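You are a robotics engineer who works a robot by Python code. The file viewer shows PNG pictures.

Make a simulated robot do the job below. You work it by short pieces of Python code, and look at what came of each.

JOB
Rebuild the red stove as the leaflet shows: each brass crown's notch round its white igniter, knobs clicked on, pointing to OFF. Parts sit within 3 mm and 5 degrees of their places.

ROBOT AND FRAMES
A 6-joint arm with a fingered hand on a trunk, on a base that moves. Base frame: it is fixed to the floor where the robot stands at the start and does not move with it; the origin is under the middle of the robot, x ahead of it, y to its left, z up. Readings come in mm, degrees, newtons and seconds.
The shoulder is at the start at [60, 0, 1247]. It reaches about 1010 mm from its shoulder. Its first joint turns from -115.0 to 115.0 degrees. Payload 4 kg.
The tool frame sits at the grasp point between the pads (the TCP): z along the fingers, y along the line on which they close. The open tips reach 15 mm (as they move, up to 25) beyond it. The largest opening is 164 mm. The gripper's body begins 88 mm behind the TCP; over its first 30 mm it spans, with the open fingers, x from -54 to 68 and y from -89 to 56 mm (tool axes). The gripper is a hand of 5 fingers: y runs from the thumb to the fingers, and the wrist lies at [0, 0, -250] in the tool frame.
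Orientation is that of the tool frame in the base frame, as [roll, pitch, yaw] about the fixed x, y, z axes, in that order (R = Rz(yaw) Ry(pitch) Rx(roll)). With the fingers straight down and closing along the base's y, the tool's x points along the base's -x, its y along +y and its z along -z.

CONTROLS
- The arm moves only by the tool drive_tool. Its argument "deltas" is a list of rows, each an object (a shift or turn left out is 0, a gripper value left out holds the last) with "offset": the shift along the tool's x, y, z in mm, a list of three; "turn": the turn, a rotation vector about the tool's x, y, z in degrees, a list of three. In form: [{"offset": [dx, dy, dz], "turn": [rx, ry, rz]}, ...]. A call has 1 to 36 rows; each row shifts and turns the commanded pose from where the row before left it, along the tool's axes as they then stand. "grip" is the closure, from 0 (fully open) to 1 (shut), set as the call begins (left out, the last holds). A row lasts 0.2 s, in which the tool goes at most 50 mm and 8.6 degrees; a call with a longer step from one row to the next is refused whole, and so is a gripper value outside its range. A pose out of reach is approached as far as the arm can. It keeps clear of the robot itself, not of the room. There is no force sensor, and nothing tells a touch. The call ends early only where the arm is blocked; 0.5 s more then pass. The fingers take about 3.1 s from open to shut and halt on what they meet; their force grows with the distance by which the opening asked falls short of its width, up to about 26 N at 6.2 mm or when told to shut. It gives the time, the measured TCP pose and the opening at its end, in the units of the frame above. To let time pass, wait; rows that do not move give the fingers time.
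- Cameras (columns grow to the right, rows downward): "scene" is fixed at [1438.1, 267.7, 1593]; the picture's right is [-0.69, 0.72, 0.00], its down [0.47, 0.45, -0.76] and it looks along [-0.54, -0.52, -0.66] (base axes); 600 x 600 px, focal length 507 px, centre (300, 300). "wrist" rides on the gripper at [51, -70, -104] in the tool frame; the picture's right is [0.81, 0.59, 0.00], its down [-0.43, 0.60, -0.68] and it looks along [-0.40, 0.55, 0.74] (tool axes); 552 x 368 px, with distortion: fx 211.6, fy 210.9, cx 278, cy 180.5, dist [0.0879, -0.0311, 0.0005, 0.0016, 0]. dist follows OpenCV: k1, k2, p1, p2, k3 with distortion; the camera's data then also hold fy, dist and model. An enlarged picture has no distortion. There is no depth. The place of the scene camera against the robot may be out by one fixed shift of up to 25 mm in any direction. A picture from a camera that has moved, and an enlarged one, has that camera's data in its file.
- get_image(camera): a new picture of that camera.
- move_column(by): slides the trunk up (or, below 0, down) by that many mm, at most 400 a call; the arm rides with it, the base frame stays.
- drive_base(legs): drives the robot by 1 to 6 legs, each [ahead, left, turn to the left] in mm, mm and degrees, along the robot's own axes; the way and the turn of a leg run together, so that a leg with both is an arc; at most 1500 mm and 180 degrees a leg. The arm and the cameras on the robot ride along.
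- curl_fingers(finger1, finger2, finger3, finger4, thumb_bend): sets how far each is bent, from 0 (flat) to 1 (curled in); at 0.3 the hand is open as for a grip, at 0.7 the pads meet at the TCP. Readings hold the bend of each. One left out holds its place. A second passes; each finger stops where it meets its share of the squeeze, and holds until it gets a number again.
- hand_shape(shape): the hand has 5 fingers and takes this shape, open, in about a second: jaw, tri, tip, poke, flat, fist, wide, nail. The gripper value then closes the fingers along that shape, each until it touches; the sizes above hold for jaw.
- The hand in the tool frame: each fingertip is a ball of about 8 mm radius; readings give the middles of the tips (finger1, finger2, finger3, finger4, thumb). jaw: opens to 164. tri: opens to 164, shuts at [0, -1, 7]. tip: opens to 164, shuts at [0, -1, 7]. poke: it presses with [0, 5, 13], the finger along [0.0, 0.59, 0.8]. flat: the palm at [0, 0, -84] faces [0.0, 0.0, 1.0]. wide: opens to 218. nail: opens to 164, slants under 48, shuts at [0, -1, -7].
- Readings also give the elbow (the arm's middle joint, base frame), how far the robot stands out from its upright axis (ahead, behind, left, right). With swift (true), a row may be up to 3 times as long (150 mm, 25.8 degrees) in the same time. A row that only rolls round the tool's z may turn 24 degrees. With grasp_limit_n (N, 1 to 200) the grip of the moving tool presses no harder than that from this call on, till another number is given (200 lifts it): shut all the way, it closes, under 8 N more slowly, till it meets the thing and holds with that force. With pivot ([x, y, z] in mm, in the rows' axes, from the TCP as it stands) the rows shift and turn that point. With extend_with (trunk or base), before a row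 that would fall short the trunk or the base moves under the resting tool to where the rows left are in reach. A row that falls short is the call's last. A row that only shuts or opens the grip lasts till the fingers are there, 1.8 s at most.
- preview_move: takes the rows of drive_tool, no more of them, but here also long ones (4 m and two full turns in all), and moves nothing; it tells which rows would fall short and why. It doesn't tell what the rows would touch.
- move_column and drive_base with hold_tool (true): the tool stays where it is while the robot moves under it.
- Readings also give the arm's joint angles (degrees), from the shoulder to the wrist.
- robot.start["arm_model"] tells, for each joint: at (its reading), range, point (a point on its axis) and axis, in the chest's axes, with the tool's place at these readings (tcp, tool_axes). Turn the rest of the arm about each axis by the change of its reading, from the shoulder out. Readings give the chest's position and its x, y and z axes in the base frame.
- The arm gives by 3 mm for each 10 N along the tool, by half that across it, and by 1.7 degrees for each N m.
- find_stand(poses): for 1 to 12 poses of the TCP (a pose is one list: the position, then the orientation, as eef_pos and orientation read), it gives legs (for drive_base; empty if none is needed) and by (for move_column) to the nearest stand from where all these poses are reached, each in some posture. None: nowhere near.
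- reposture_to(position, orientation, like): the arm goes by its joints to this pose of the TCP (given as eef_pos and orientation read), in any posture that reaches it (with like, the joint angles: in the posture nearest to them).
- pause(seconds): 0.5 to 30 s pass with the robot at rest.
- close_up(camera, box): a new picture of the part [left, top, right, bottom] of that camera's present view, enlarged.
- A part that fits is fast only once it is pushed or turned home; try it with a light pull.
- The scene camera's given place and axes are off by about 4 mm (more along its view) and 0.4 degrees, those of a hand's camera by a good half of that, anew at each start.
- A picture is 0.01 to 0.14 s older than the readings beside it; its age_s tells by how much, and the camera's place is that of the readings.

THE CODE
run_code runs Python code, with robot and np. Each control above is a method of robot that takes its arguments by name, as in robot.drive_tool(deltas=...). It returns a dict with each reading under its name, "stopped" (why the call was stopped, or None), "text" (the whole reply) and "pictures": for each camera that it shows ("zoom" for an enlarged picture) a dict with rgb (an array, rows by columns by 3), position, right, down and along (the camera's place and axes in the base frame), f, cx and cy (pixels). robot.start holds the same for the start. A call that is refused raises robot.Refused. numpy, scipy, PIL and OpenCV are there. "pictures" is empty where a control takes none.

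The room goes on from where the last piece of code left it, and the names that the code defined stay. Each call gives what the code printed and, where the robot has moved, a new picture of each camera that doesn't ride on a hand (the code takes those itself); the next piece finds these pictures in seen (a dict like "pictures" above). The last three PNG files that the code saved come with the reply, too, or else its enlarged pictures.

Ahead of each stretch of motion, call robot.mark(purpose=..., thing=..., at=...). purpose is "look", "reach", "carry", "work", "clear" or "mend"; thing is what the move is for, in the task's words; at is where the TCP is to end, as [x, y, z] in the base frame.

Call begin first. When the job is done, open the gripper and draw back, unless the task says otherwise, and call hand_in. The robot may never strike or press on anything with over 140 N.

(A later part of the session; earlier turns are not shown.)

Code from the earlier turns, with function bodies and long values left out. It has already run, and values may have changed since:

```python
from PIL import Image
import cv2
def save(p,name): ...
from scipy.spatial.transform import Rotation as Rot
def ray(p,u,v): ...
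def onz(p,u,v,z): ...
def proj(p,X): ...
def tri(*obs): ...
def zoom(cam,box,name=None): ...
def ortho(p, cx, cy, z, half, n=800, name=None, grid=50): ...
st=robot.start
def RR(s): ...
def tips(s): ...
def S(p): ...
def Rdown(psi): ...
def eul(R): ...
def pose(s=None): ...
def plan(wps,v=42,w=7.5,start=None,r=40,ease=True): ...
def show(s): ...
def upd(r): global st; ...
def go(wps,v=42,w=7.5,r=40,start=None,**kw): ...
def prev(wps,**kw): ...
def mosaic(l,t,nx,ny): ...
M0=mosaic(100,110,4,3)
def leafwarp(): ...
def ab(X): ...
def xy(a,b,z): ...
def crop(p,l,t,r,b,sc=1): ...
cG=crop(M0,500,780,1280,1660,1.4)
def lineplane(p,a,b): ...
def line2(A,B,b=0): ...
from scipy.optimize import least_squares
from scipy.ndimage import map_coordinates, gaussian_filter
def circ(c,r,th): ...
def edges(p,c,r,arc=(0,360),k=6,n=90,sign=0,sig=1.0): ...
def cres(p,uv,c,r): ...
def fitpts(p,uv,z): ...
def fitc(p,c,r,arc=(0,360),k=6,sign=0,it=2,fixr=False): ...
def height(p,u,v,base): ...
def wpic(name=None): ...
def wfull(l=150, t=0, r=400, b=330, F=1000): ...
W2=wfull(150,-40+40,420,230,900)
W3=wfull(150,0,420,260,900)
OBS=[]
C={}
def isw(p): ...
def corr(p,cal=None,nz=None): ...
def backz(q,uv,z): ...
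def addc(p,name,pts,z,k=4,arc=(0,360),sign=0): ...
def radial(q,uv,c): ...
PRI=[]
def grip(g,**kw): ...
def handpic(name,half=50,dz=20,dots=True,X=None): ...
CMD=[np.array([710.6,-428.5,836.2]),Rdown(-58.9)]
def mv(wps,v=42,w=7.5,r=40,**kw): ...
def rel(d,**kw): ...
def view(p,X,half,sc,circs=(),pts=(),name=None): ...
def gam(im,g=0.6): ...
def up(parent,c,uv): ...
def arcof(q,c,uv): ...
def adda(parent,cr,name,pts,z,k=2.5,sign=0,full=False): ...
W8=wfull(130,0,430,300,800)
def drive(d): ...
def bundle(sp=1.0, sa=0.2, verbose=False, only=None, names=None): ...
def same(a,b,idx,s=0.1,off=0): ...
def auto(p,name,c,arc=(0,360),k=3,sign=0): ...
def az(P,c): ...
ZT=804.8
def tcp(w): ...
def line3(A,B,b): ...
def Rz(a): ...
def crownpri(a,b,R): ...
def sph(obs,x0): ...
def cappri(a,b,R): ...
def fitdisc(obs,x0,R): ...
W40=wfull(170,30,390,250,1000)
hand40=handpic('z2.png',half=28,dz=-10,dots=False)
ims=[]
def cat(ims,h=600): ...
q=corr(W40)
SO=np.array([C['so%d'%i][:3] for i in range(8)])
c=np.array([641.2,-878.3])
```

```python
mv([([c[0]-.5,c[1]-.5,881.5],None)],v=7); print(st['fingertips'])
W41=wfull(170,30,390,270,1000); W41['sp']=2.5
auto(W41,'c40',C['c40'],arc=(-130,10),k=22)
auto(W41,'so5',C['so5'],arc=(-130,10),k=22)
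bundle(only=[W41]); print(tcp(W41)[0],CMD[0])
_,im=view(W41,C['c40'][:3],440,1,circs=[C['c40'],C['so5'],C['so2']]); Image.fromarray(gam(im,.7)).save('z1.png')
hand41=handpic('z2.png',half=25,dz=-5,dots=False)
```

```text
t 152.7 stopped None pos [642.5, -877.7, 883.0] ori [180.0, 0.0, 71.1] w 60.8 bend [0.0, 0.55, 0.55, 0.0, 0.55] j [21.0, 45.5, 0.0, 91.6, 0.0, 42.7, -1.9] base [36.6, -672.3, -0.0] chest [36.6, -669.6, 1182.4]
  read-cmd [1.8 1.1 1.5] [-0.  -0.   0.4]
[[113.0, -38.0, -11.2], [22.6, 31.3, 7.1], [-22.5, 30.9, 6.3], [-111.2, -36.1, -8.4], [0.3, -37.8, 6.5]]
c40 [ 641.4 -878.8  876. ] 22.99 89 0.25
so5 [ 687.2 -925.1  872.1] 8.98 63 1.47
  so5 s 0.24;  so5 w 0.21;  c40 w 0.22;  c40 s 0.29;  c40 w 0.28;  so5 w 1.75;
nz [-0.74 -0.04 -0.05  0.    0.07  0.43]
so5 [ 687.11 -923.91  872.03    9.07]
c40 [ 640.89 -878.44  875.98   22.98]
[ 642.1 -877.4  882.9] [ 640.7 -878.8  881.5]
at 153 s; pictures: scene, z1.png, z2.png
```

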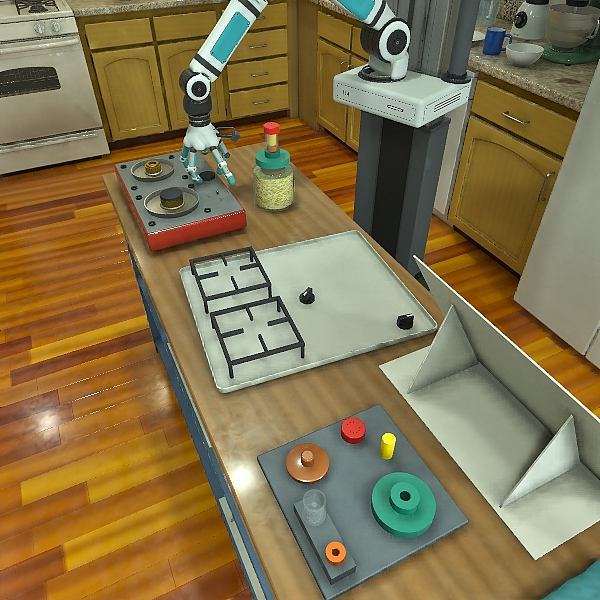

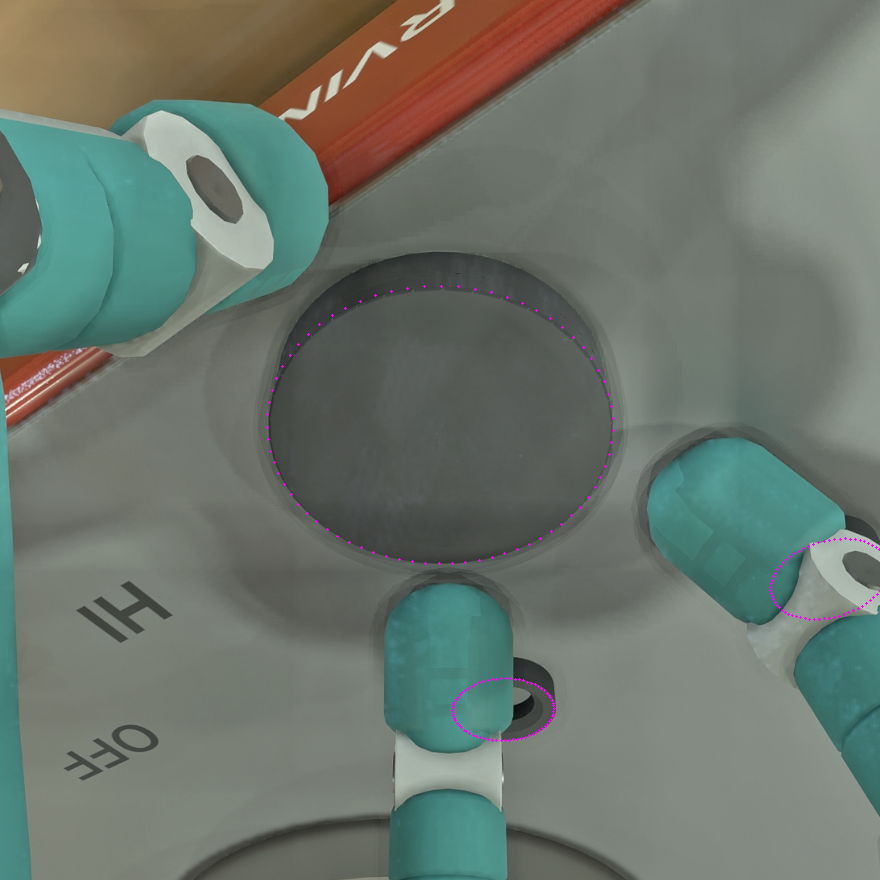

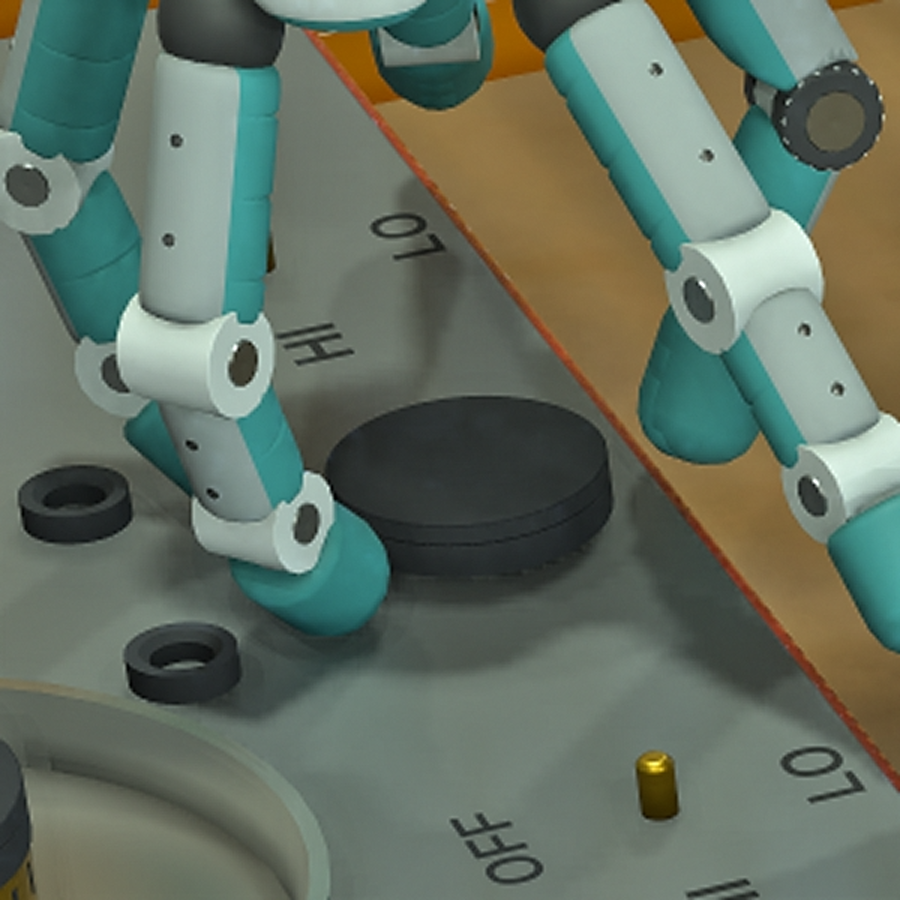

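```python
OBS[:]=[o for o in OBS if not(o[0] is W41 and o[1]=='so5')]
CMD[0]=np.array([641.8,-877.6,882.8])
mv([(CMD[0]+[-0.6,-0.6,-0.6],None)],v=3)
upd(robot.drive_tool(deltas=[dict(offset=[0,0,-0.04])]*7,grip=1,grasp_limit_n=10)); CMD[0][2]+=0.28; print(st['fingertips'])
if st['width']<45:
    a0=wpic()['rgb'].astype(float)
    rel([0,0,35],v=10)
    print(st['fingertips'])
W42=wfull(170,30,390,250,1000); W42['sp']=2.5; Image.fromarray(gam(W42['rgb'],.7)).save('z1.png')
hand42=handpic('z2.png',half=25,dz=-5,dots=False)
```

```text
t 153.1 stopped None pos [640.6, -878.6, 880.9] ori [179.9, 0.0, 71.1] w 61.1 bend [0.0, 0.55, 0.55, 0.0, 0.55] j [21.1, 45.4, 0.0, 91.8, 0.1, 42.5, -2.1] base [36.6, -672.3, -0.0] chest [36.5, -669.4, 1182.5]
  read-cmd [-0.6 -0.4 -1.3] [-0.  -0.1  0.4]
t 155.7 stopped None pos [639.3, -878.4, 880.3] ori [-179.9, 0.0, 71.0] w 42.6 bend [0.26, 0.6, 0.6, 0.2, 0.6] j [21.0, 45.5, 0.0, 91.8, 0.0, 42.7, -2.0] base [36.6, -672.3, -0.0] chest [36.2, -669.3, 1182.4]
[[90.6, -29.0, 5.4], [17.3, 22.6, 6.5], [-17.0, 23.3, 5.5], [-95.8, -31.1, 2.5], [-0.1, -28.1, 6.4]]
t 157.2 stopped None pos [641.8, -878.9, 916.1] ori [179.9, 0.0, 71.1] w 42.2 bend [0.27, 0.6, 0.6, 0.2, 0.6] j [21.0, 41.8, 0.0, 92.2, 0.0, 45.8, -2.0] base [36.6, -672.3, -0.0] chest [36.7, -669.5, 1182.4]
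  read-cmd [ 0.6 -0.7 -1.4] [-0.  -0.1  0.4]
[[90.6, -29.0, 5.4], [17.3, 22.6, 6.5], [-17.0, 23.3, 5.5], [-95.8, -31.1, 2.5], [-0.2, -27.9, 5.8]]
at 157 s; pictures: scene, z1.png, z2.png
```

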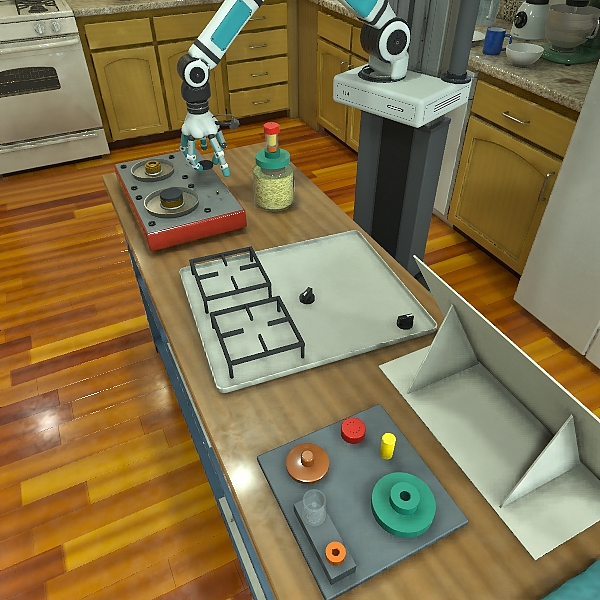

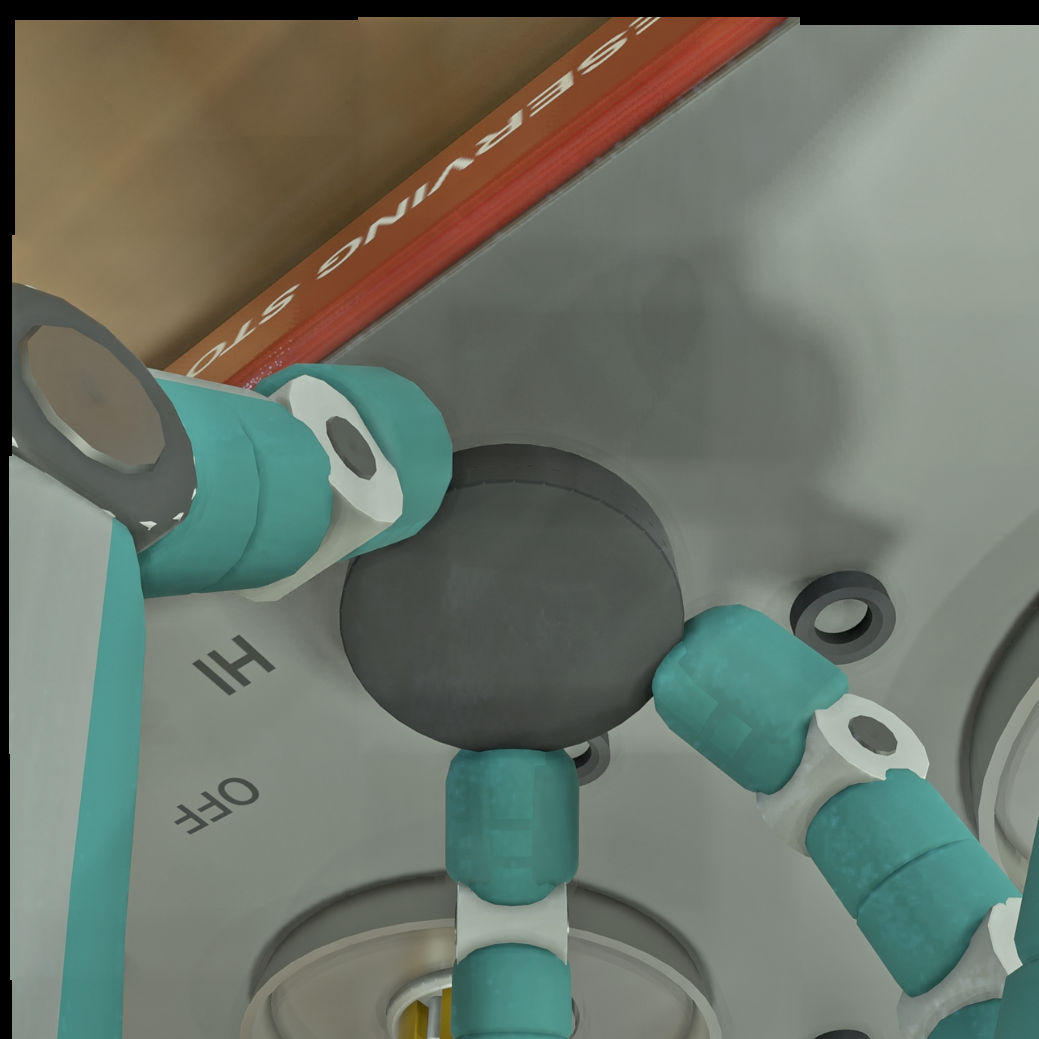

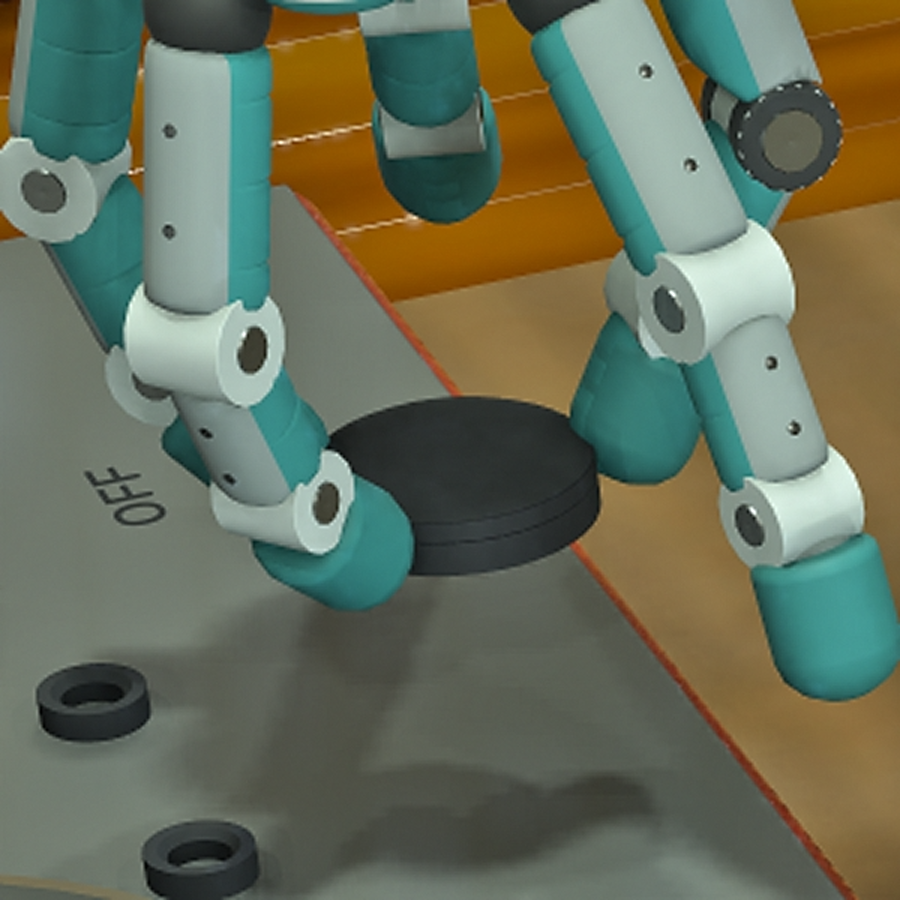

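```python
c=C['crSon']
robot.mark(purpose='mend',thing='small burner cap',at=[c[0],c[1],906])
mv([(CMD[0]+[10,-15,18],None),([c[0],c[1],938],None),([c[0],c[1],917],None)],v=24,r=20)
W43=wfull(170,30,390,250,1000); W43['sp']=2.5; Image.fromarray(gam(W43['rgb'],.7)).save('z1.png')
hand43=handpic('z2.png',half=20,dz=-15,dots=False)
```

```text
t 159.6 stopped None pos [731.3, -1023.0, 917.8] ori [180.0, 0.0, 71.0] w 42.2 bend [0.27, 0.6, 0.6, 0.2, 0.6] j [29.2, 65.9, 0.0, 47.2, 0.1, 66.8, -10.1] base [36.6, -672.3, -0.0] chest [38.6, -670.9, 1182.7]
  read-cmd [ 0.8 -2.2  0.8] [-0.  -0.   0.3]
at 160 s; pictures: scene, z1.png, z2.png
```

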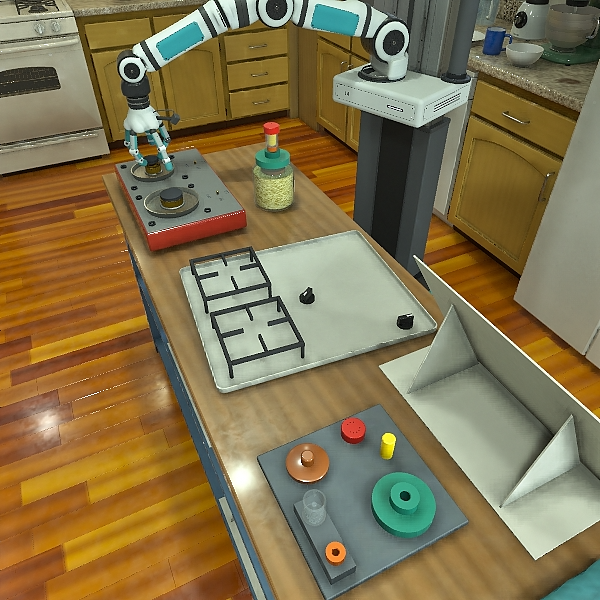

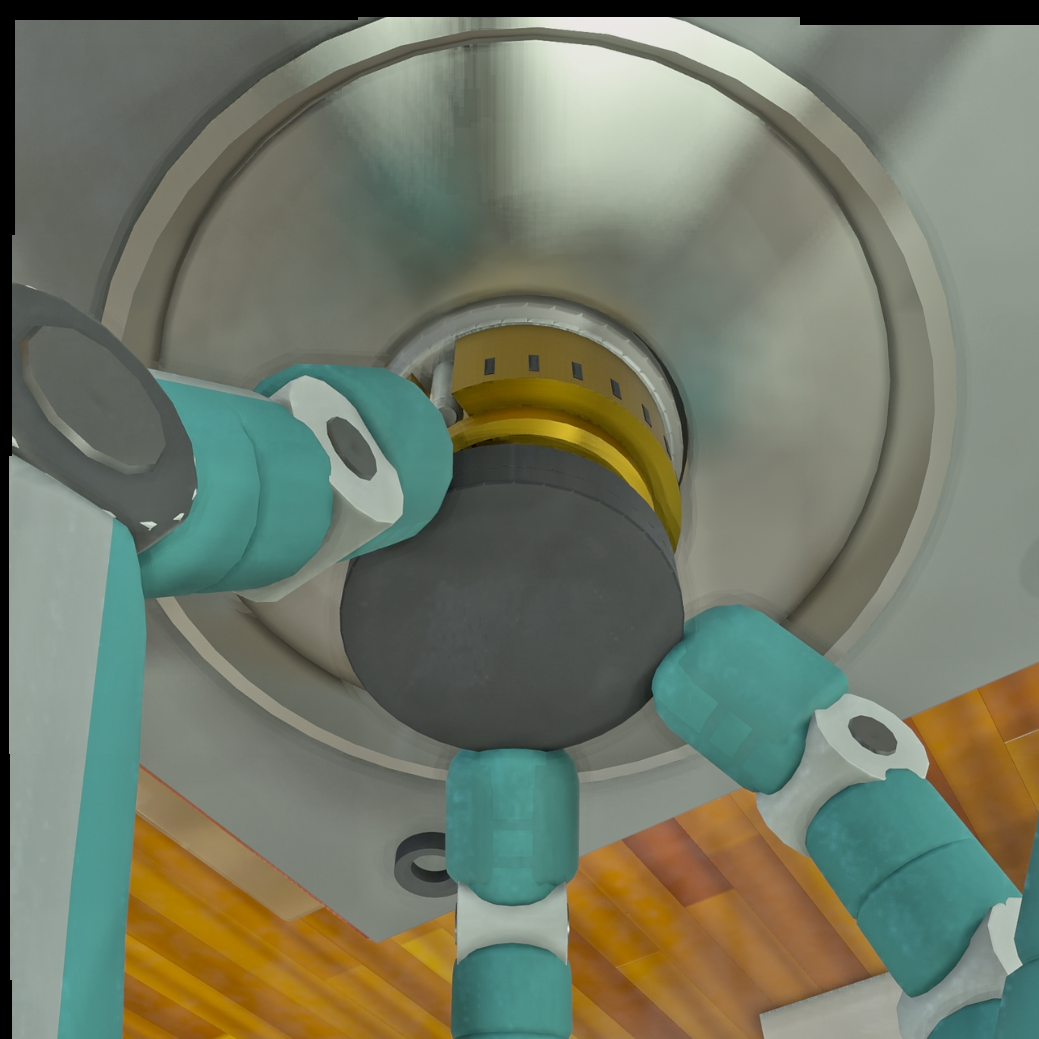

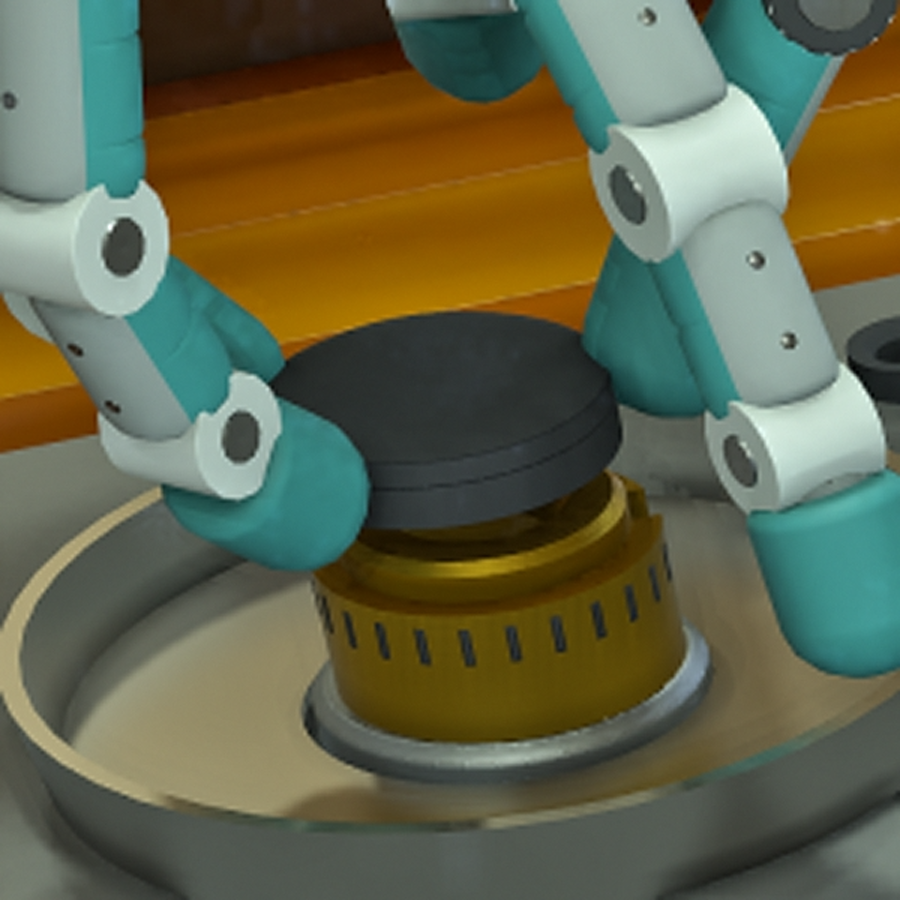

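```python
adda(hand43,None,'kb',np.array([(335,690),(390,728),(480,742),(600,722),(680,660)])/1.5,873.4,k=2)
adda(hand43,None,'ks',np.array([(325,583),(380,607),(470,614),(580,594),(655,540)])/1.5,891.4,k=2)
adda(W43,None,'kb',[(460,337),(530,325),(600,346),(650,395)],873.4,k=2)
adda(W43,None,'ks',[(458,394),(530,377),(610,403),(665,465),(680,520)],891.4,k=2)
def capobs(W,h,nm,z,sh=(0,0)):
    adda(W,None,nm,[(341,612),(365,683),(410,727),(455,747)],z,k=2.5)
    adda(W,None,nm,[(570,745),(615,727),(650,700)],z,k=2.5)
    adda(W,None,nm+'b',[(458,453),(515,445),(590,462),(655,515)],z-8.5,k=2.5)
    adda(h,None,nm,(np.array([(290,362),(350,326),(450,311),(530,318),(580,337)])+sh)/1.5,z,k=2.5)
    adda(h,None,nm+'b',(np.array([(372,529),(430,528),(520,512),(585,485),(620,445)])+sh)/1.5,z-8.5,k=2.5)
    cappri(nm,nm+'b',23)
capobs(W43,hand43,'p43',912)
C['kb'][3]=23;C['ks'][3]=23
PRI.append(lambda cc,pp:np.r_[(cc['kb'][3]-23)/0.1,(cc['ks'][3]-23)/0.1,(cc['kb'][:2]-cc['ks'][:2])/0.1,(cc['kb'][2]-873.35)/0.2,(cc['ks'][2]-891.4)/0.5])
bundle(only=[W43]); print(tcp(W43)[0],CMD[0]); print('off',(C['p43'][:2]+C['p43b'][:2])/2-C['ks'][:2])
cs=[C[k] for k in('kb','ks','p43','p43b')]
a=view(W43,[731,-1021,900],260,1.6,circs=cs)[1]; b=view(hand43,[731,-1021,895],160,2.6,circs=cs)[1]; Image.fromarray(gam(cat([a,b],830),.7)).save('z1.png')
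```

```text
kb [  731.  -1020.1   873.4] 22.72 89 0.24
ks [  730.4 -1021.    891.4] 23.06 90 0.17
kb [  733.2 -1019.6   873.4] 23.15 90 0.2
ks [  733.2 -1019.8   891.4] 23.21 90 0.06
p43 [  733.7 -1023.3   912. ] 23.11 90 0.08
p43 [  734.2 -1023.5   912. ] 22.7 90 0.04
p43b [  733.5 -1023.2   903.5] 23.02 87 0.13
p43 [  731.3 -1024.6   912. ] 22.01 86 0.23
p43b [  732.4 -1023.3   903.5] 23.05 90 0.12
  kb s 0.52;  ks s 0.27;  kb w 0.35;  ks w 0.15;  p43 w 0.16;  p43 w 0.15;  p43b w 0.33;  p43 s 0.56;  p43b s 0.38;
nz [-1.58 -1.23 -0.49  0.02  0.21 -0.01]
kb [  730.82 -1020.4    873.35    22.94]
ks [  730.79 -1020.43   891.62    22.96]
p43 [  731.64 -1024.4    911.57    23.02]
p43b [  731.6  -1024.4    902.86    23.01]
[  729.3 -1024.2   917.1] [  730.5 -1020.8   917. ]
off [ 0.8 -4. ]
at 160 s; pictures: z1.png
```

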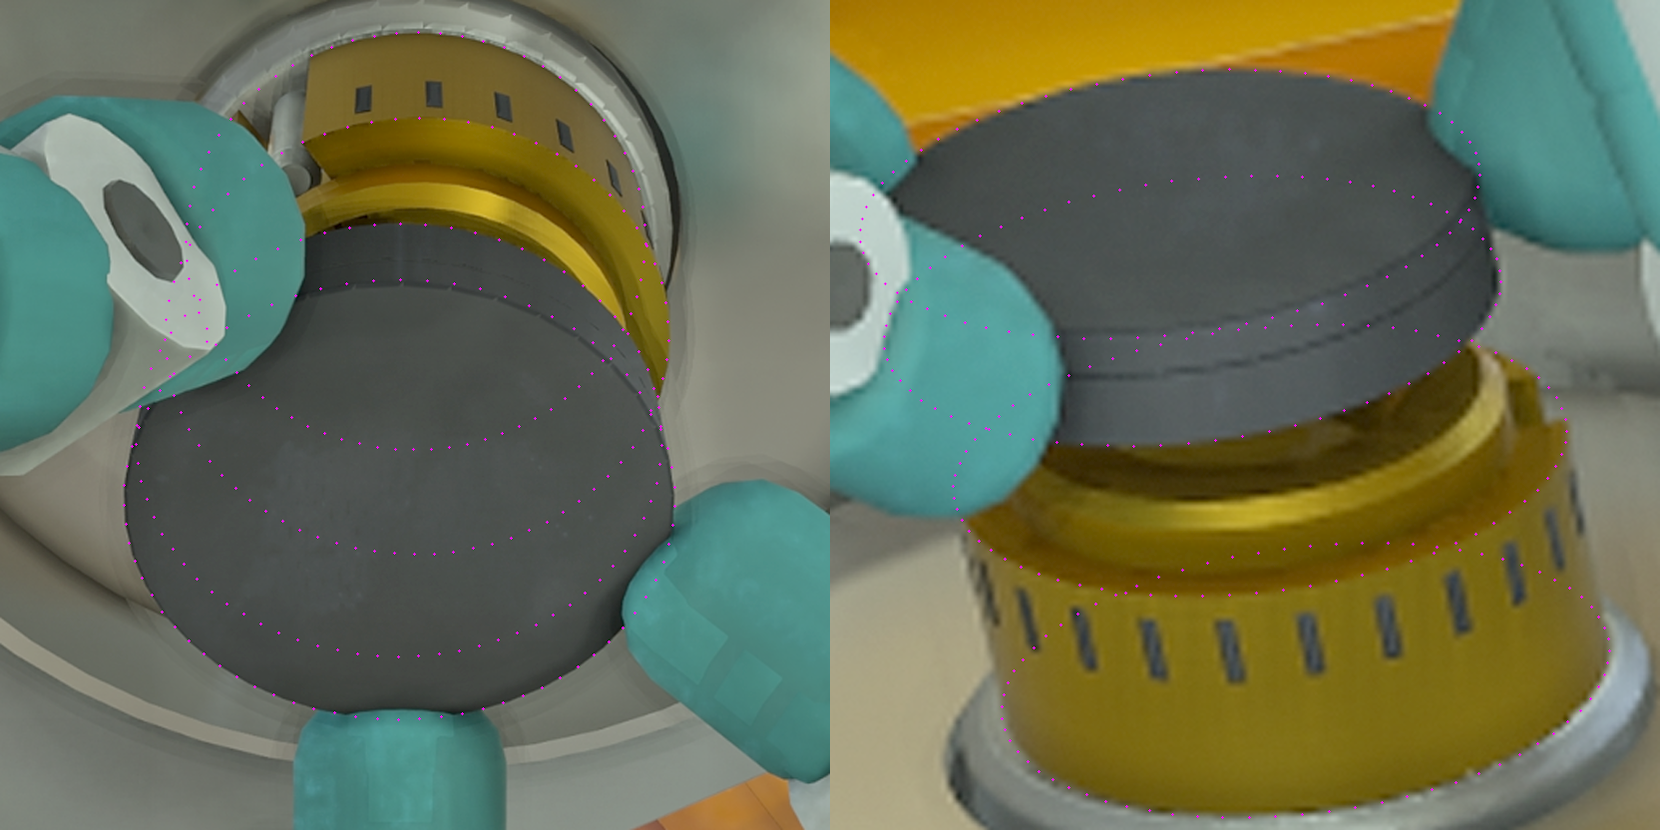

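```python
def capcheck(d,ref,nm,img='z1.png'):
    W=wfull(170,30,390,250,1000); W['sp']=2.5; h=handpic(None,half=20,dz=-15,dots=False)
    # cap is fixed in the wrist picture
    for p,n_,uv in list(OBS):
        if p is W43 and n_ in('p43','p43b'): pass
    z=C[ref][2]+d[2]
    adda(W,None,nm,[(341,612),(365,683),(410,727),(455,747)],z,k=3)
    adda(W,None,nm,[(570,745),(615,727),(650,700)],z,k=3)
    adda(W,None,nm+'b',[(458,453),(515,445),(590,462),(655,515)],z-8.5,k=3)
    # predict the crown from the socket-free offset, search widely
    W['nz']=np.r_[C[ref][:3]+d-C[nm][:3],0,0,0]*[1,1,0,0,0,0]
    auto(W,'kb',C['kb'],arc=(75,140),k=12)
    C[nm]=np.r_[C[ref][:3]+d,23]; C[nm+'b']=C[nm]-[0,0,8.5,0]
    auto(h,nm,C[nm],arc=(200,290),k=10); auto(h,nm+'b',C[nm+'b'],arc=(50,125),k=8)
    cappri(nm,nm+'b',23); bundle(only=[W],names=['ks'])
    off=(C[nm][:2]+C[nm+'b'][:2])/2-C['ks'][:2]; print('off',off,'bottom',C[nm+'b'][2])
    cs=[C[k] for k in('kb','ks',nm,nm+'b')]
    a=view(W,[731,-1021,900],260,1.6,circs=cs)[1]; b=view(h,[731,-1021,895],160,2.6,circs=cs)[1]; Image.fromarray(gam(cat([a,b],830),.7)).save(img)
    return off
d=np.array([-0.7,3.3,-4.0]); rel(d,v=2.2)
capcheck(d,'p43','p44')
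```

```text
t 160.4 stopped None pos [730.9, -1018.3, 913.7] ori [179.9, 0.0, 71.1] w 42.2 bend [0.27, 0.6, 0.6, 0.2, 0.6] j [28.9, 65.5, 0.0, 48.6, 0.0, 65.8, -9.9] base [36.6, -672.3, -0.0] chest [38.5, -670.7, 1182.7]
  read-cmd [ 1.1 -0.8  0.7] [-0.  -0.1  0.4]
p44 [  731.9 -1019.7   907.6] 23.08 90 0.12
p44 [  732.1 -1020.    907.6] 22.75 90 0.02
p44b [  731.7 -1019.8   899.1] 22.96 90 0.21
kb [  730.8 -1021.3   873.3] 22.94 87 0.5
p44 [  730.4 -1020.5   907.6] 23.0 88 0.25
p44b [  730.7 -1020.    899.1] 23.0 86 0.25
  kb s 0.52;  ks s 0.27;  kb w 0.38;  ks w 0.15;  p44 w 0.25;  p44 w 0.23;  p44b w 0.21;  kb w 0.73;  p44 s 0.5;  p44b s 0.31;
nz [-1.14 -0.29  0.02 -0.08 -0.03 -0.01]
kb [  730.8  -1020.41   873.34    22.95]
ks [  730.78 -1020.43   891.62    22.97]
p44 [  730.78 -1020.27   907.69    22.97]
p44b [  730.74 -1020.36   898.85    22.98]
off [-0.   0.1] bottom 898.8519744022757
at 160 s; pictures: scene, z1.png
```

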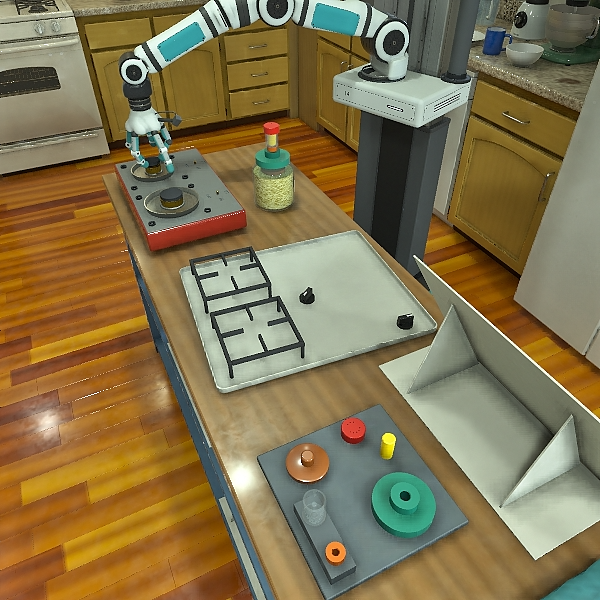

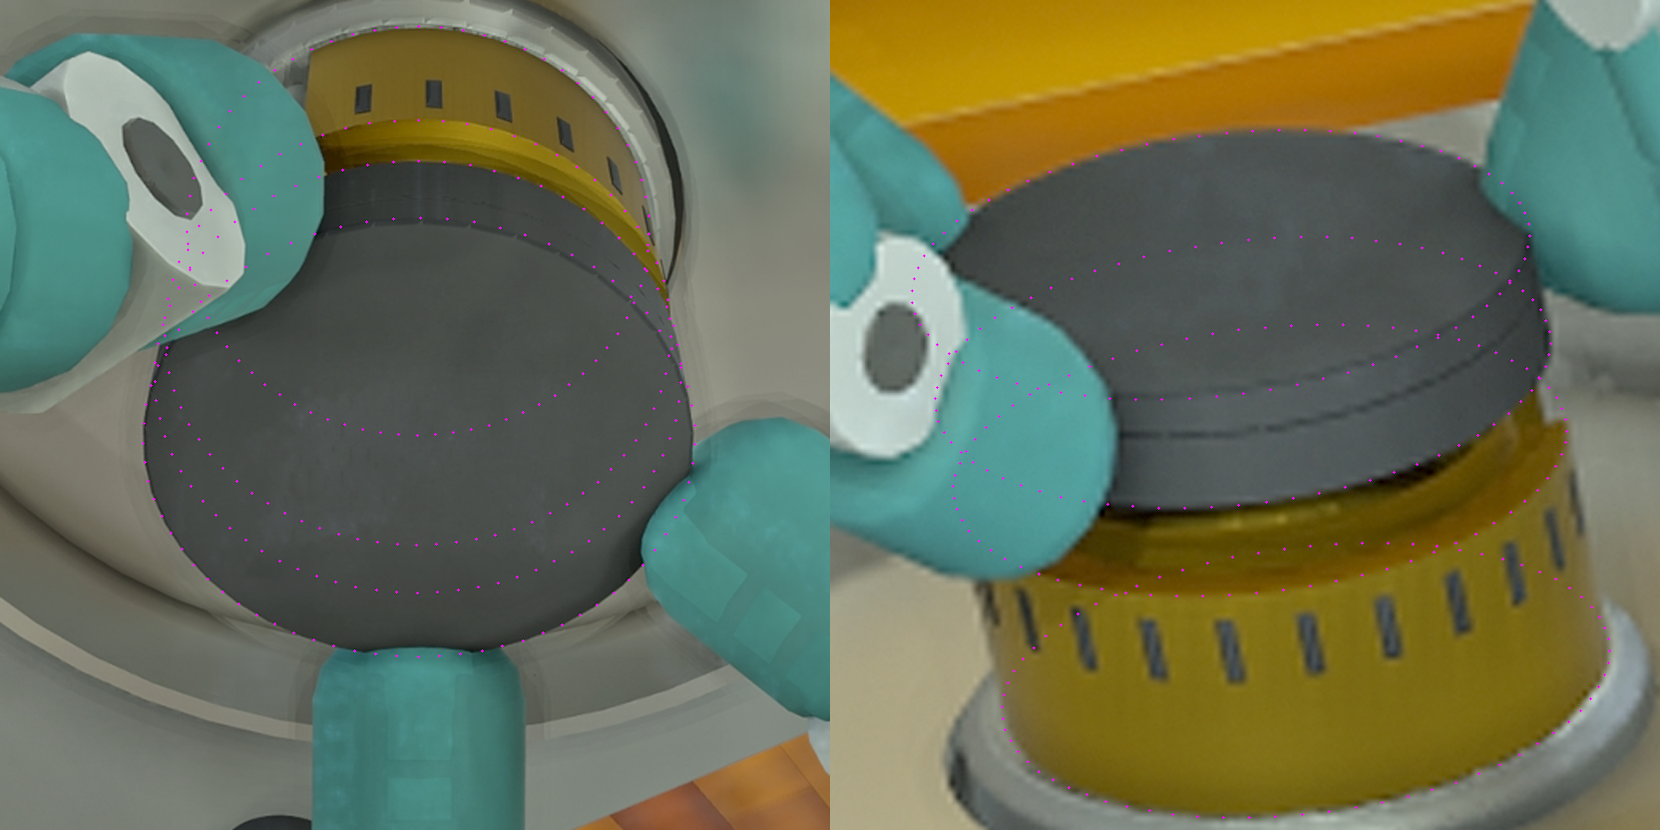

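```python
d=np.array([0,0,-5.8]); rel(d,v=1.6); print(st['fingertips'])
capcheck(d,'p44','p45')
```

```text
t 161.6 stopped None pos [729.8, -1019.2, 906.0] ori [179.9, 0.0, 71.1] w 42.2 bend [0.27, 0.6, 0.6, 0.19, 0.6] j [28.9, 65.7, 0.0, 49.1, 0.0, 65.0, -9.9] base [36.6, -672.3, -0.0] chest [38.5, -670.8, 1182.7]
  read-cmd [-0.  -1.7 -1.2] [-0.  -0.1  0.4]
[[90.6, -29.0, 5.4], [17.3, 22.6, 6.5], [-17.0, 23.3, 5.5], [-95.6, -30.9, 2.0], [-0.2, -27.9, 5.8]]
p45 [  730.7 -1019.7   901.9] 23.45 90 0.09
p45 [  731.1 -1020.1   901.9] 22.78 90 0.07
p45b [  730.3 -1019.5   893.4] 23.02 90 0.24
kb [  731.4 -1020.5   873.3] 22.95 83 0.27
p45 [  730.1 -1019.4   901.9] 23.0 90 0.26
p45b [  729.8 -1018.7   893.4] 23.0 76 0.5
  kb s 0.52;  ks s 0.26;  kb w 0.46;  ks w 0.15;  kb w 0.72;  p45 w 0.17;  p45 w 0.21;  p45b w 0.31;  kb w 0.49;  p45 s 0.42;  p45b s 0.97;
nz [-0.29 -0.85 -1.75 -0.08 -0.03 -0.01]
kb [  730.77 -1020.42   873.33    22.96]
ks [  730.77 -1020.44   891.62    22.97]
p45 [  729.82 -1020.11   901.49    23.01]
p45b [  729.68 -1020.12   892.64    22.98]
off [-1.   0.3] bottom 892.6370994150599
at 162 s; pictures: scene, z1.png
```

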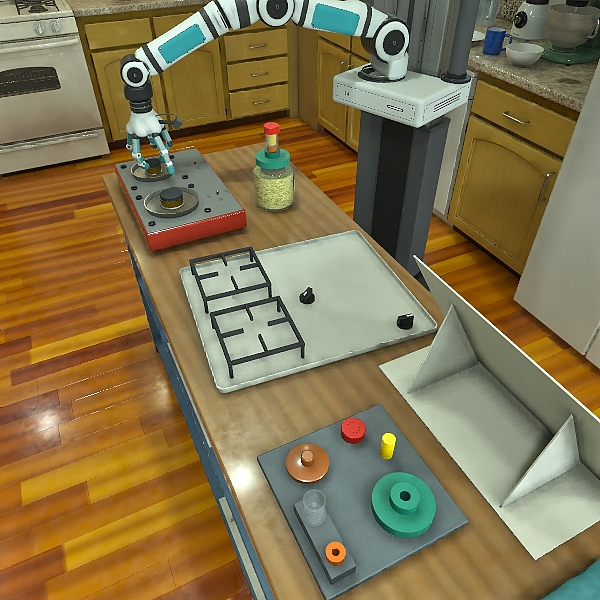

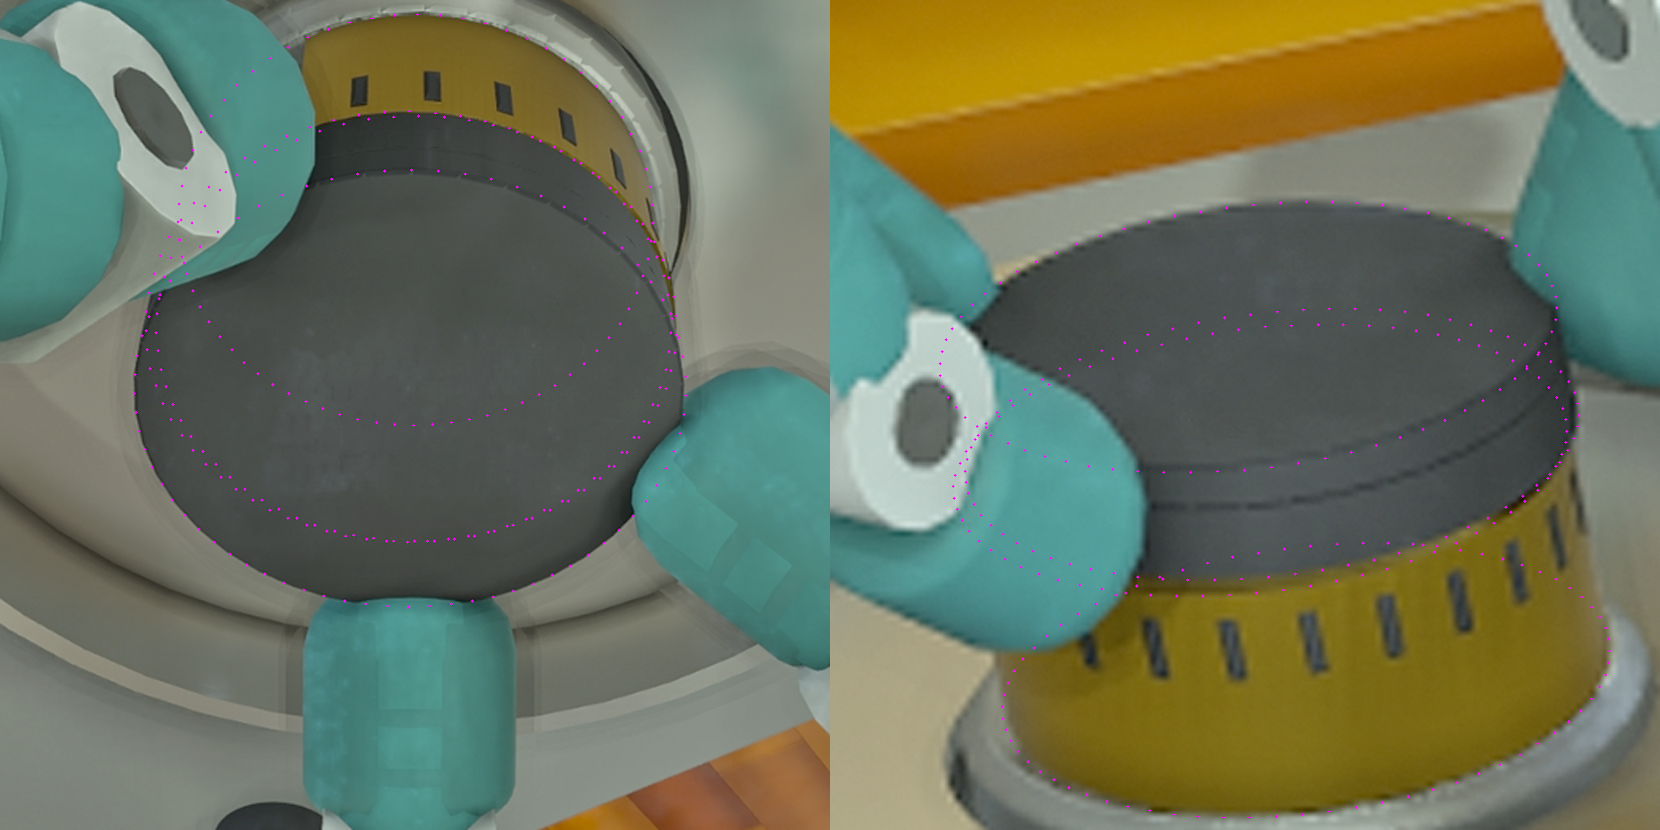

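```python
robot.mark(purpose='clear',thing='small burner cap',at=[CMD[0][0],CMD[0][1],965])
grip(0.55)
mv([(CMD[0]+[0,0,58],None)],v=25)
pS2=handpic('z1.png',half=25,dots=False,X=[731,-1021,885])
GM=dict(H=45.,hb=10.,wb=8.,pw=6.,pl=28.)
def members(gm):
    zb=gm['H']-gm['hb']/2; M=[]
    for sx in(-1,1):
        for sy in(-1,1): M.append(('leg',np.array([75*sx,75*sy,5.]),np.array([75*sx,75*sy,gm['H']-gm['hb']-3]),None))
    for s in(-1,1):
        M.append(('bar',np.array([-68,75*s,zb]),np.array([68,75*s,zb]),(np.array([0,gm['wb']/2,0]),np.array([0,0,gm['hb']/2]))))
        M.append(('bar',np.array([75*s,-68,zb]),np.array([75*s,68,zb]),(np.array([gm['wb']/2,0,0]),np.array([0,0,gm['hb']/2]))))
        M.append(('pr',np.array([s*(gm['pl']+6),0,zb]),np.array([s*62,0,zb]),(np.array([0,gm['pw']/2,0]),np.array([0,0,gm['hb']/2]))))
        M.append(('pr',np.array([0,s*(gm['pl']+6),zb]),np.array([0,s*62,zb]),(np.array([gm['pw']/2,0,0]),np.array([0,0,gm['hb']/2]))))
    return M
def GT(x): return Rot.from_euler('xyz',x[3:6],degrees=True).as_matrix()
def gmeasure(p,x,gm,k,tol=0.18):
    q=corr(p); R=GT(x); L=gaussian_filter(p['rgb'].astype(float).max(2),0.8); H,W=L.shape; out=[]
    sat=gaussian_filter(p['rgb'].astype(float).max(2)-p['rgb'].astype(float).min(2),0.8)
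    for mi,(ty,A,B,ex) in enumerate(members(gm)):
        for t in np.linspace(0,1,{'leg':6,'bar':18,'pr':4}[ty]):
            P=x[:3]+R@(A+(B-A)*t)
            if (P-q['position'])@q['along']<30: continue
            a=proj(q,P)[0]; d=proj(q,P+R@(B-A)*1e-3)[0]-a; d/=np.linalg.norm(d); nr=np.array([d[1],-d[0]])
            if ex is None: hw=4*np.hypot(*[(proj(q,P+R@e)[0]-a)@nr for e in np.eye(3)[:2]])
            else: hw=max(abs((proj(q,P+R@(ex[0]+s*ex[1]))[0]-a)@nr) for s in(-1,1))*0.93
            pxmm=q['f']/((P-q['position'])@q['along']); kk=k*pxmm
            ss=np.arange(-hw-kk-4,hw+kk+4,.25); uv=a+ss[:,None]*nr-.5
            if uv.min()<1 or uv[:,0].max()>W-2 or uv[:,1].max()>H-2: continue
            pr=map_coordinates(L,[uv[:,1],uv[:,0]],order=1); sp=map_coordinates(sat,[uv[:,1],uv[:,0]],order=1); g=np.gradient(gaussian_filter(pr,2))
            best=None
            i1=[i for i in range(1,len(g)-1) if g[i]<-0.6 and g[i]<=g[i-1] and g[i]<g[i+1]]; i2=[i for i in range(1,len(g)-1) if g[i]>0.6 and g[i]>=g[i-1] and g[i]>g[i+1]]
            for i in i1:
                for j in i2:
                    w=(ss[j]-ss[i])/2
                    if abs(w/hw-1)<tol and abs(ss[j]+ss[i])/2<kk and np.median(pr[i:j])<90 and np.percentile(sp[i:j],85)<20:
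                        sc=min(-g[i],g[j])
                        if best is None or sc>best[0]: best=(sc,(ss[i]+ss[j])/2,w)
            if best: out.append((mi,t,a+best[1]*nr,nr,pxmm,best[2]/hw))
    return out
def gfit(pics,x0,gm=None,ks=(4,2,1.2),free=(0,1,2,3,4,5),fitH=False,pri=None,verbose=True):
    gm=dict(gm or GM); x=np.array(x0,float); free=list(free)
    for k in ks:
        meas=[(corr(p),gmeasure(p,x,gm,k)) for p in pics]
        def F(v):
            xx=x.copy(); xx[free]=v[:len(free)]; g2=dict(gm)
            if fitH: g2['H']=v[-1]
            M=members(g2); R=GT(xx); r=[]
            for q,ms in meas:
                if not ms: continue
                P=np.array([xx[:3]+R@(M[m[0]][1]+(M[m[0]][2]-M[m[0]][1])*m[1]) for m in ms]); uv=proj(q,P)
                r+=[((u-m[2])@m[3])/m[4]/0.3 for u,m in zip(uv,ms)]
            if pri: r+=list(pri(xx))
            return np.array(r)
        s=least_squares(F,np.r_[x[free],[gm['H']] if fitH else []],loss='cauchy',f_scale=1.5); x[free]=s.x[:len(free)]
        if fitH: gm['H']=s.x[-1]
    sd=np.sqrt(np.diag(np.linalg.pinv(s.jac.T@s.jac)))
    if verbose:
        with np.printoptions(precision=2): print('grate',x,'H',round(gm['H'],2),'n',[len(m) for q,m in meas],'med mm',round(np.median(abs(s.fun))*.3,2),'sd',sd,'w',[round(float(np.median([m[5] for m in ms])),2) for q,ms in meas if ms])
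    return x,gm,meas
def gdraw(p,x,gm,meas=None,circs=(),sc=1.,box=None):
    q=corr(p); im=gam(p['rgb'],.75).copy(); R=GT(x)
    if sc!=1: im=cv2.resize(im,None,fx=sc,fy=sc,interpolation=cv2.INTER_CUBIC)
    for ty,A,B,ex in members(gm):
        if ty=='leg': A=A-[0,0,5]
        P=x[:3]+np.linspace(A,B,12)@R.T; P=P[(P-q['position'])@q['along']>30]
        for a in (proj(q,P)*sc if len(P) else []): cv2.circle(im,(int(a[0]),int(a[1])),1,(255,0,255),-1)
    for cc in circs:
        for a in proj(q,circ(cc[:3],cc[3],np.linspace(0,2*np.pi,25)[:-1]))*sc: cv2.circle(im,(int(a[0]),int(a[1])),1,(255,255,0),-1)
    for m in meas or []: cv2.circle(im,(int(m[2][0]*sc),int(m[2][1]*sc)),2,(0,255,0),-1)
    return im
G=corr(cG)
ga=np.array([onz(G,*uv,ZT+4) for uv in[(199,606),(730,474),(575,175),(82,284)]]); gb=np.array([onz(G,*uv,ZT+4) for uv in[(407,1148),(1003,980),(803,595),(255,735)]])
xa=np.r_[ga.mean(0)[:2],ZT,0,0,-25]; xb=np.r_[gb.mean(0)[:2],ZT,0,0,-25.2]
xa,g1,m=gfit([cG,W2,W3],xa,free=(0,1,5),fitH=True); xb,g2,m2=gfit([cG,W2,W3,W8],xb,free=(0,1,5),fitH=True)
Image.fromarray(gdraw(cG,xb,g2,m2[0][1])).save('z2.png')
```

```text
t 163.5 stopped None pos [730.2, -1019.1, 905.7] ori [179.9, 0.0, 71.1] w 73.5 bend [0.0, 0.52, 0.52, 0.0, 0.52] j [28.9, 65.9, 0.0, 48.8, 0.0, 65.1, -9.9] base [36.6, -672.3, -0.0] chest [38.4, -670.8, 1182.7]
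t 164.8 stopped None pos [728.3, -1019.0, 964.5] ori [179.9, 0.0, 71.0] w 73.5 bend [0.0, 0.52, 0.52, 0.0, 0.52] j [29.0, 61.2, 0.0, 49.0, 0.0, 69.7, -10.0] base [36.6, -672.3, -0.0] chest [38.4, -670.8, 1182.7]
  read-cmd [-1.5 -1.5 -0.7] [-0.  -0.1  0.3]
grate [ 878.72 -503.78  804.8     0.      0.    -25.8 ] H 44.94 n [83, 79, 32] med mm 0.12 sd [0.05 0.04 0.04 0.05] w [0.95, 0.9, 0.9]
grate [ 965.   -318.65  804.8     0.      0.    -25.78] H 45.08 n [83, 82, 13, 19] med mm 0.11 sd [0.05 0.04 0.03 0.04] w [0.95, 0.9, 0.9, 0.9]
at 165 s; pictures: scene, z1.png, z2.png
```

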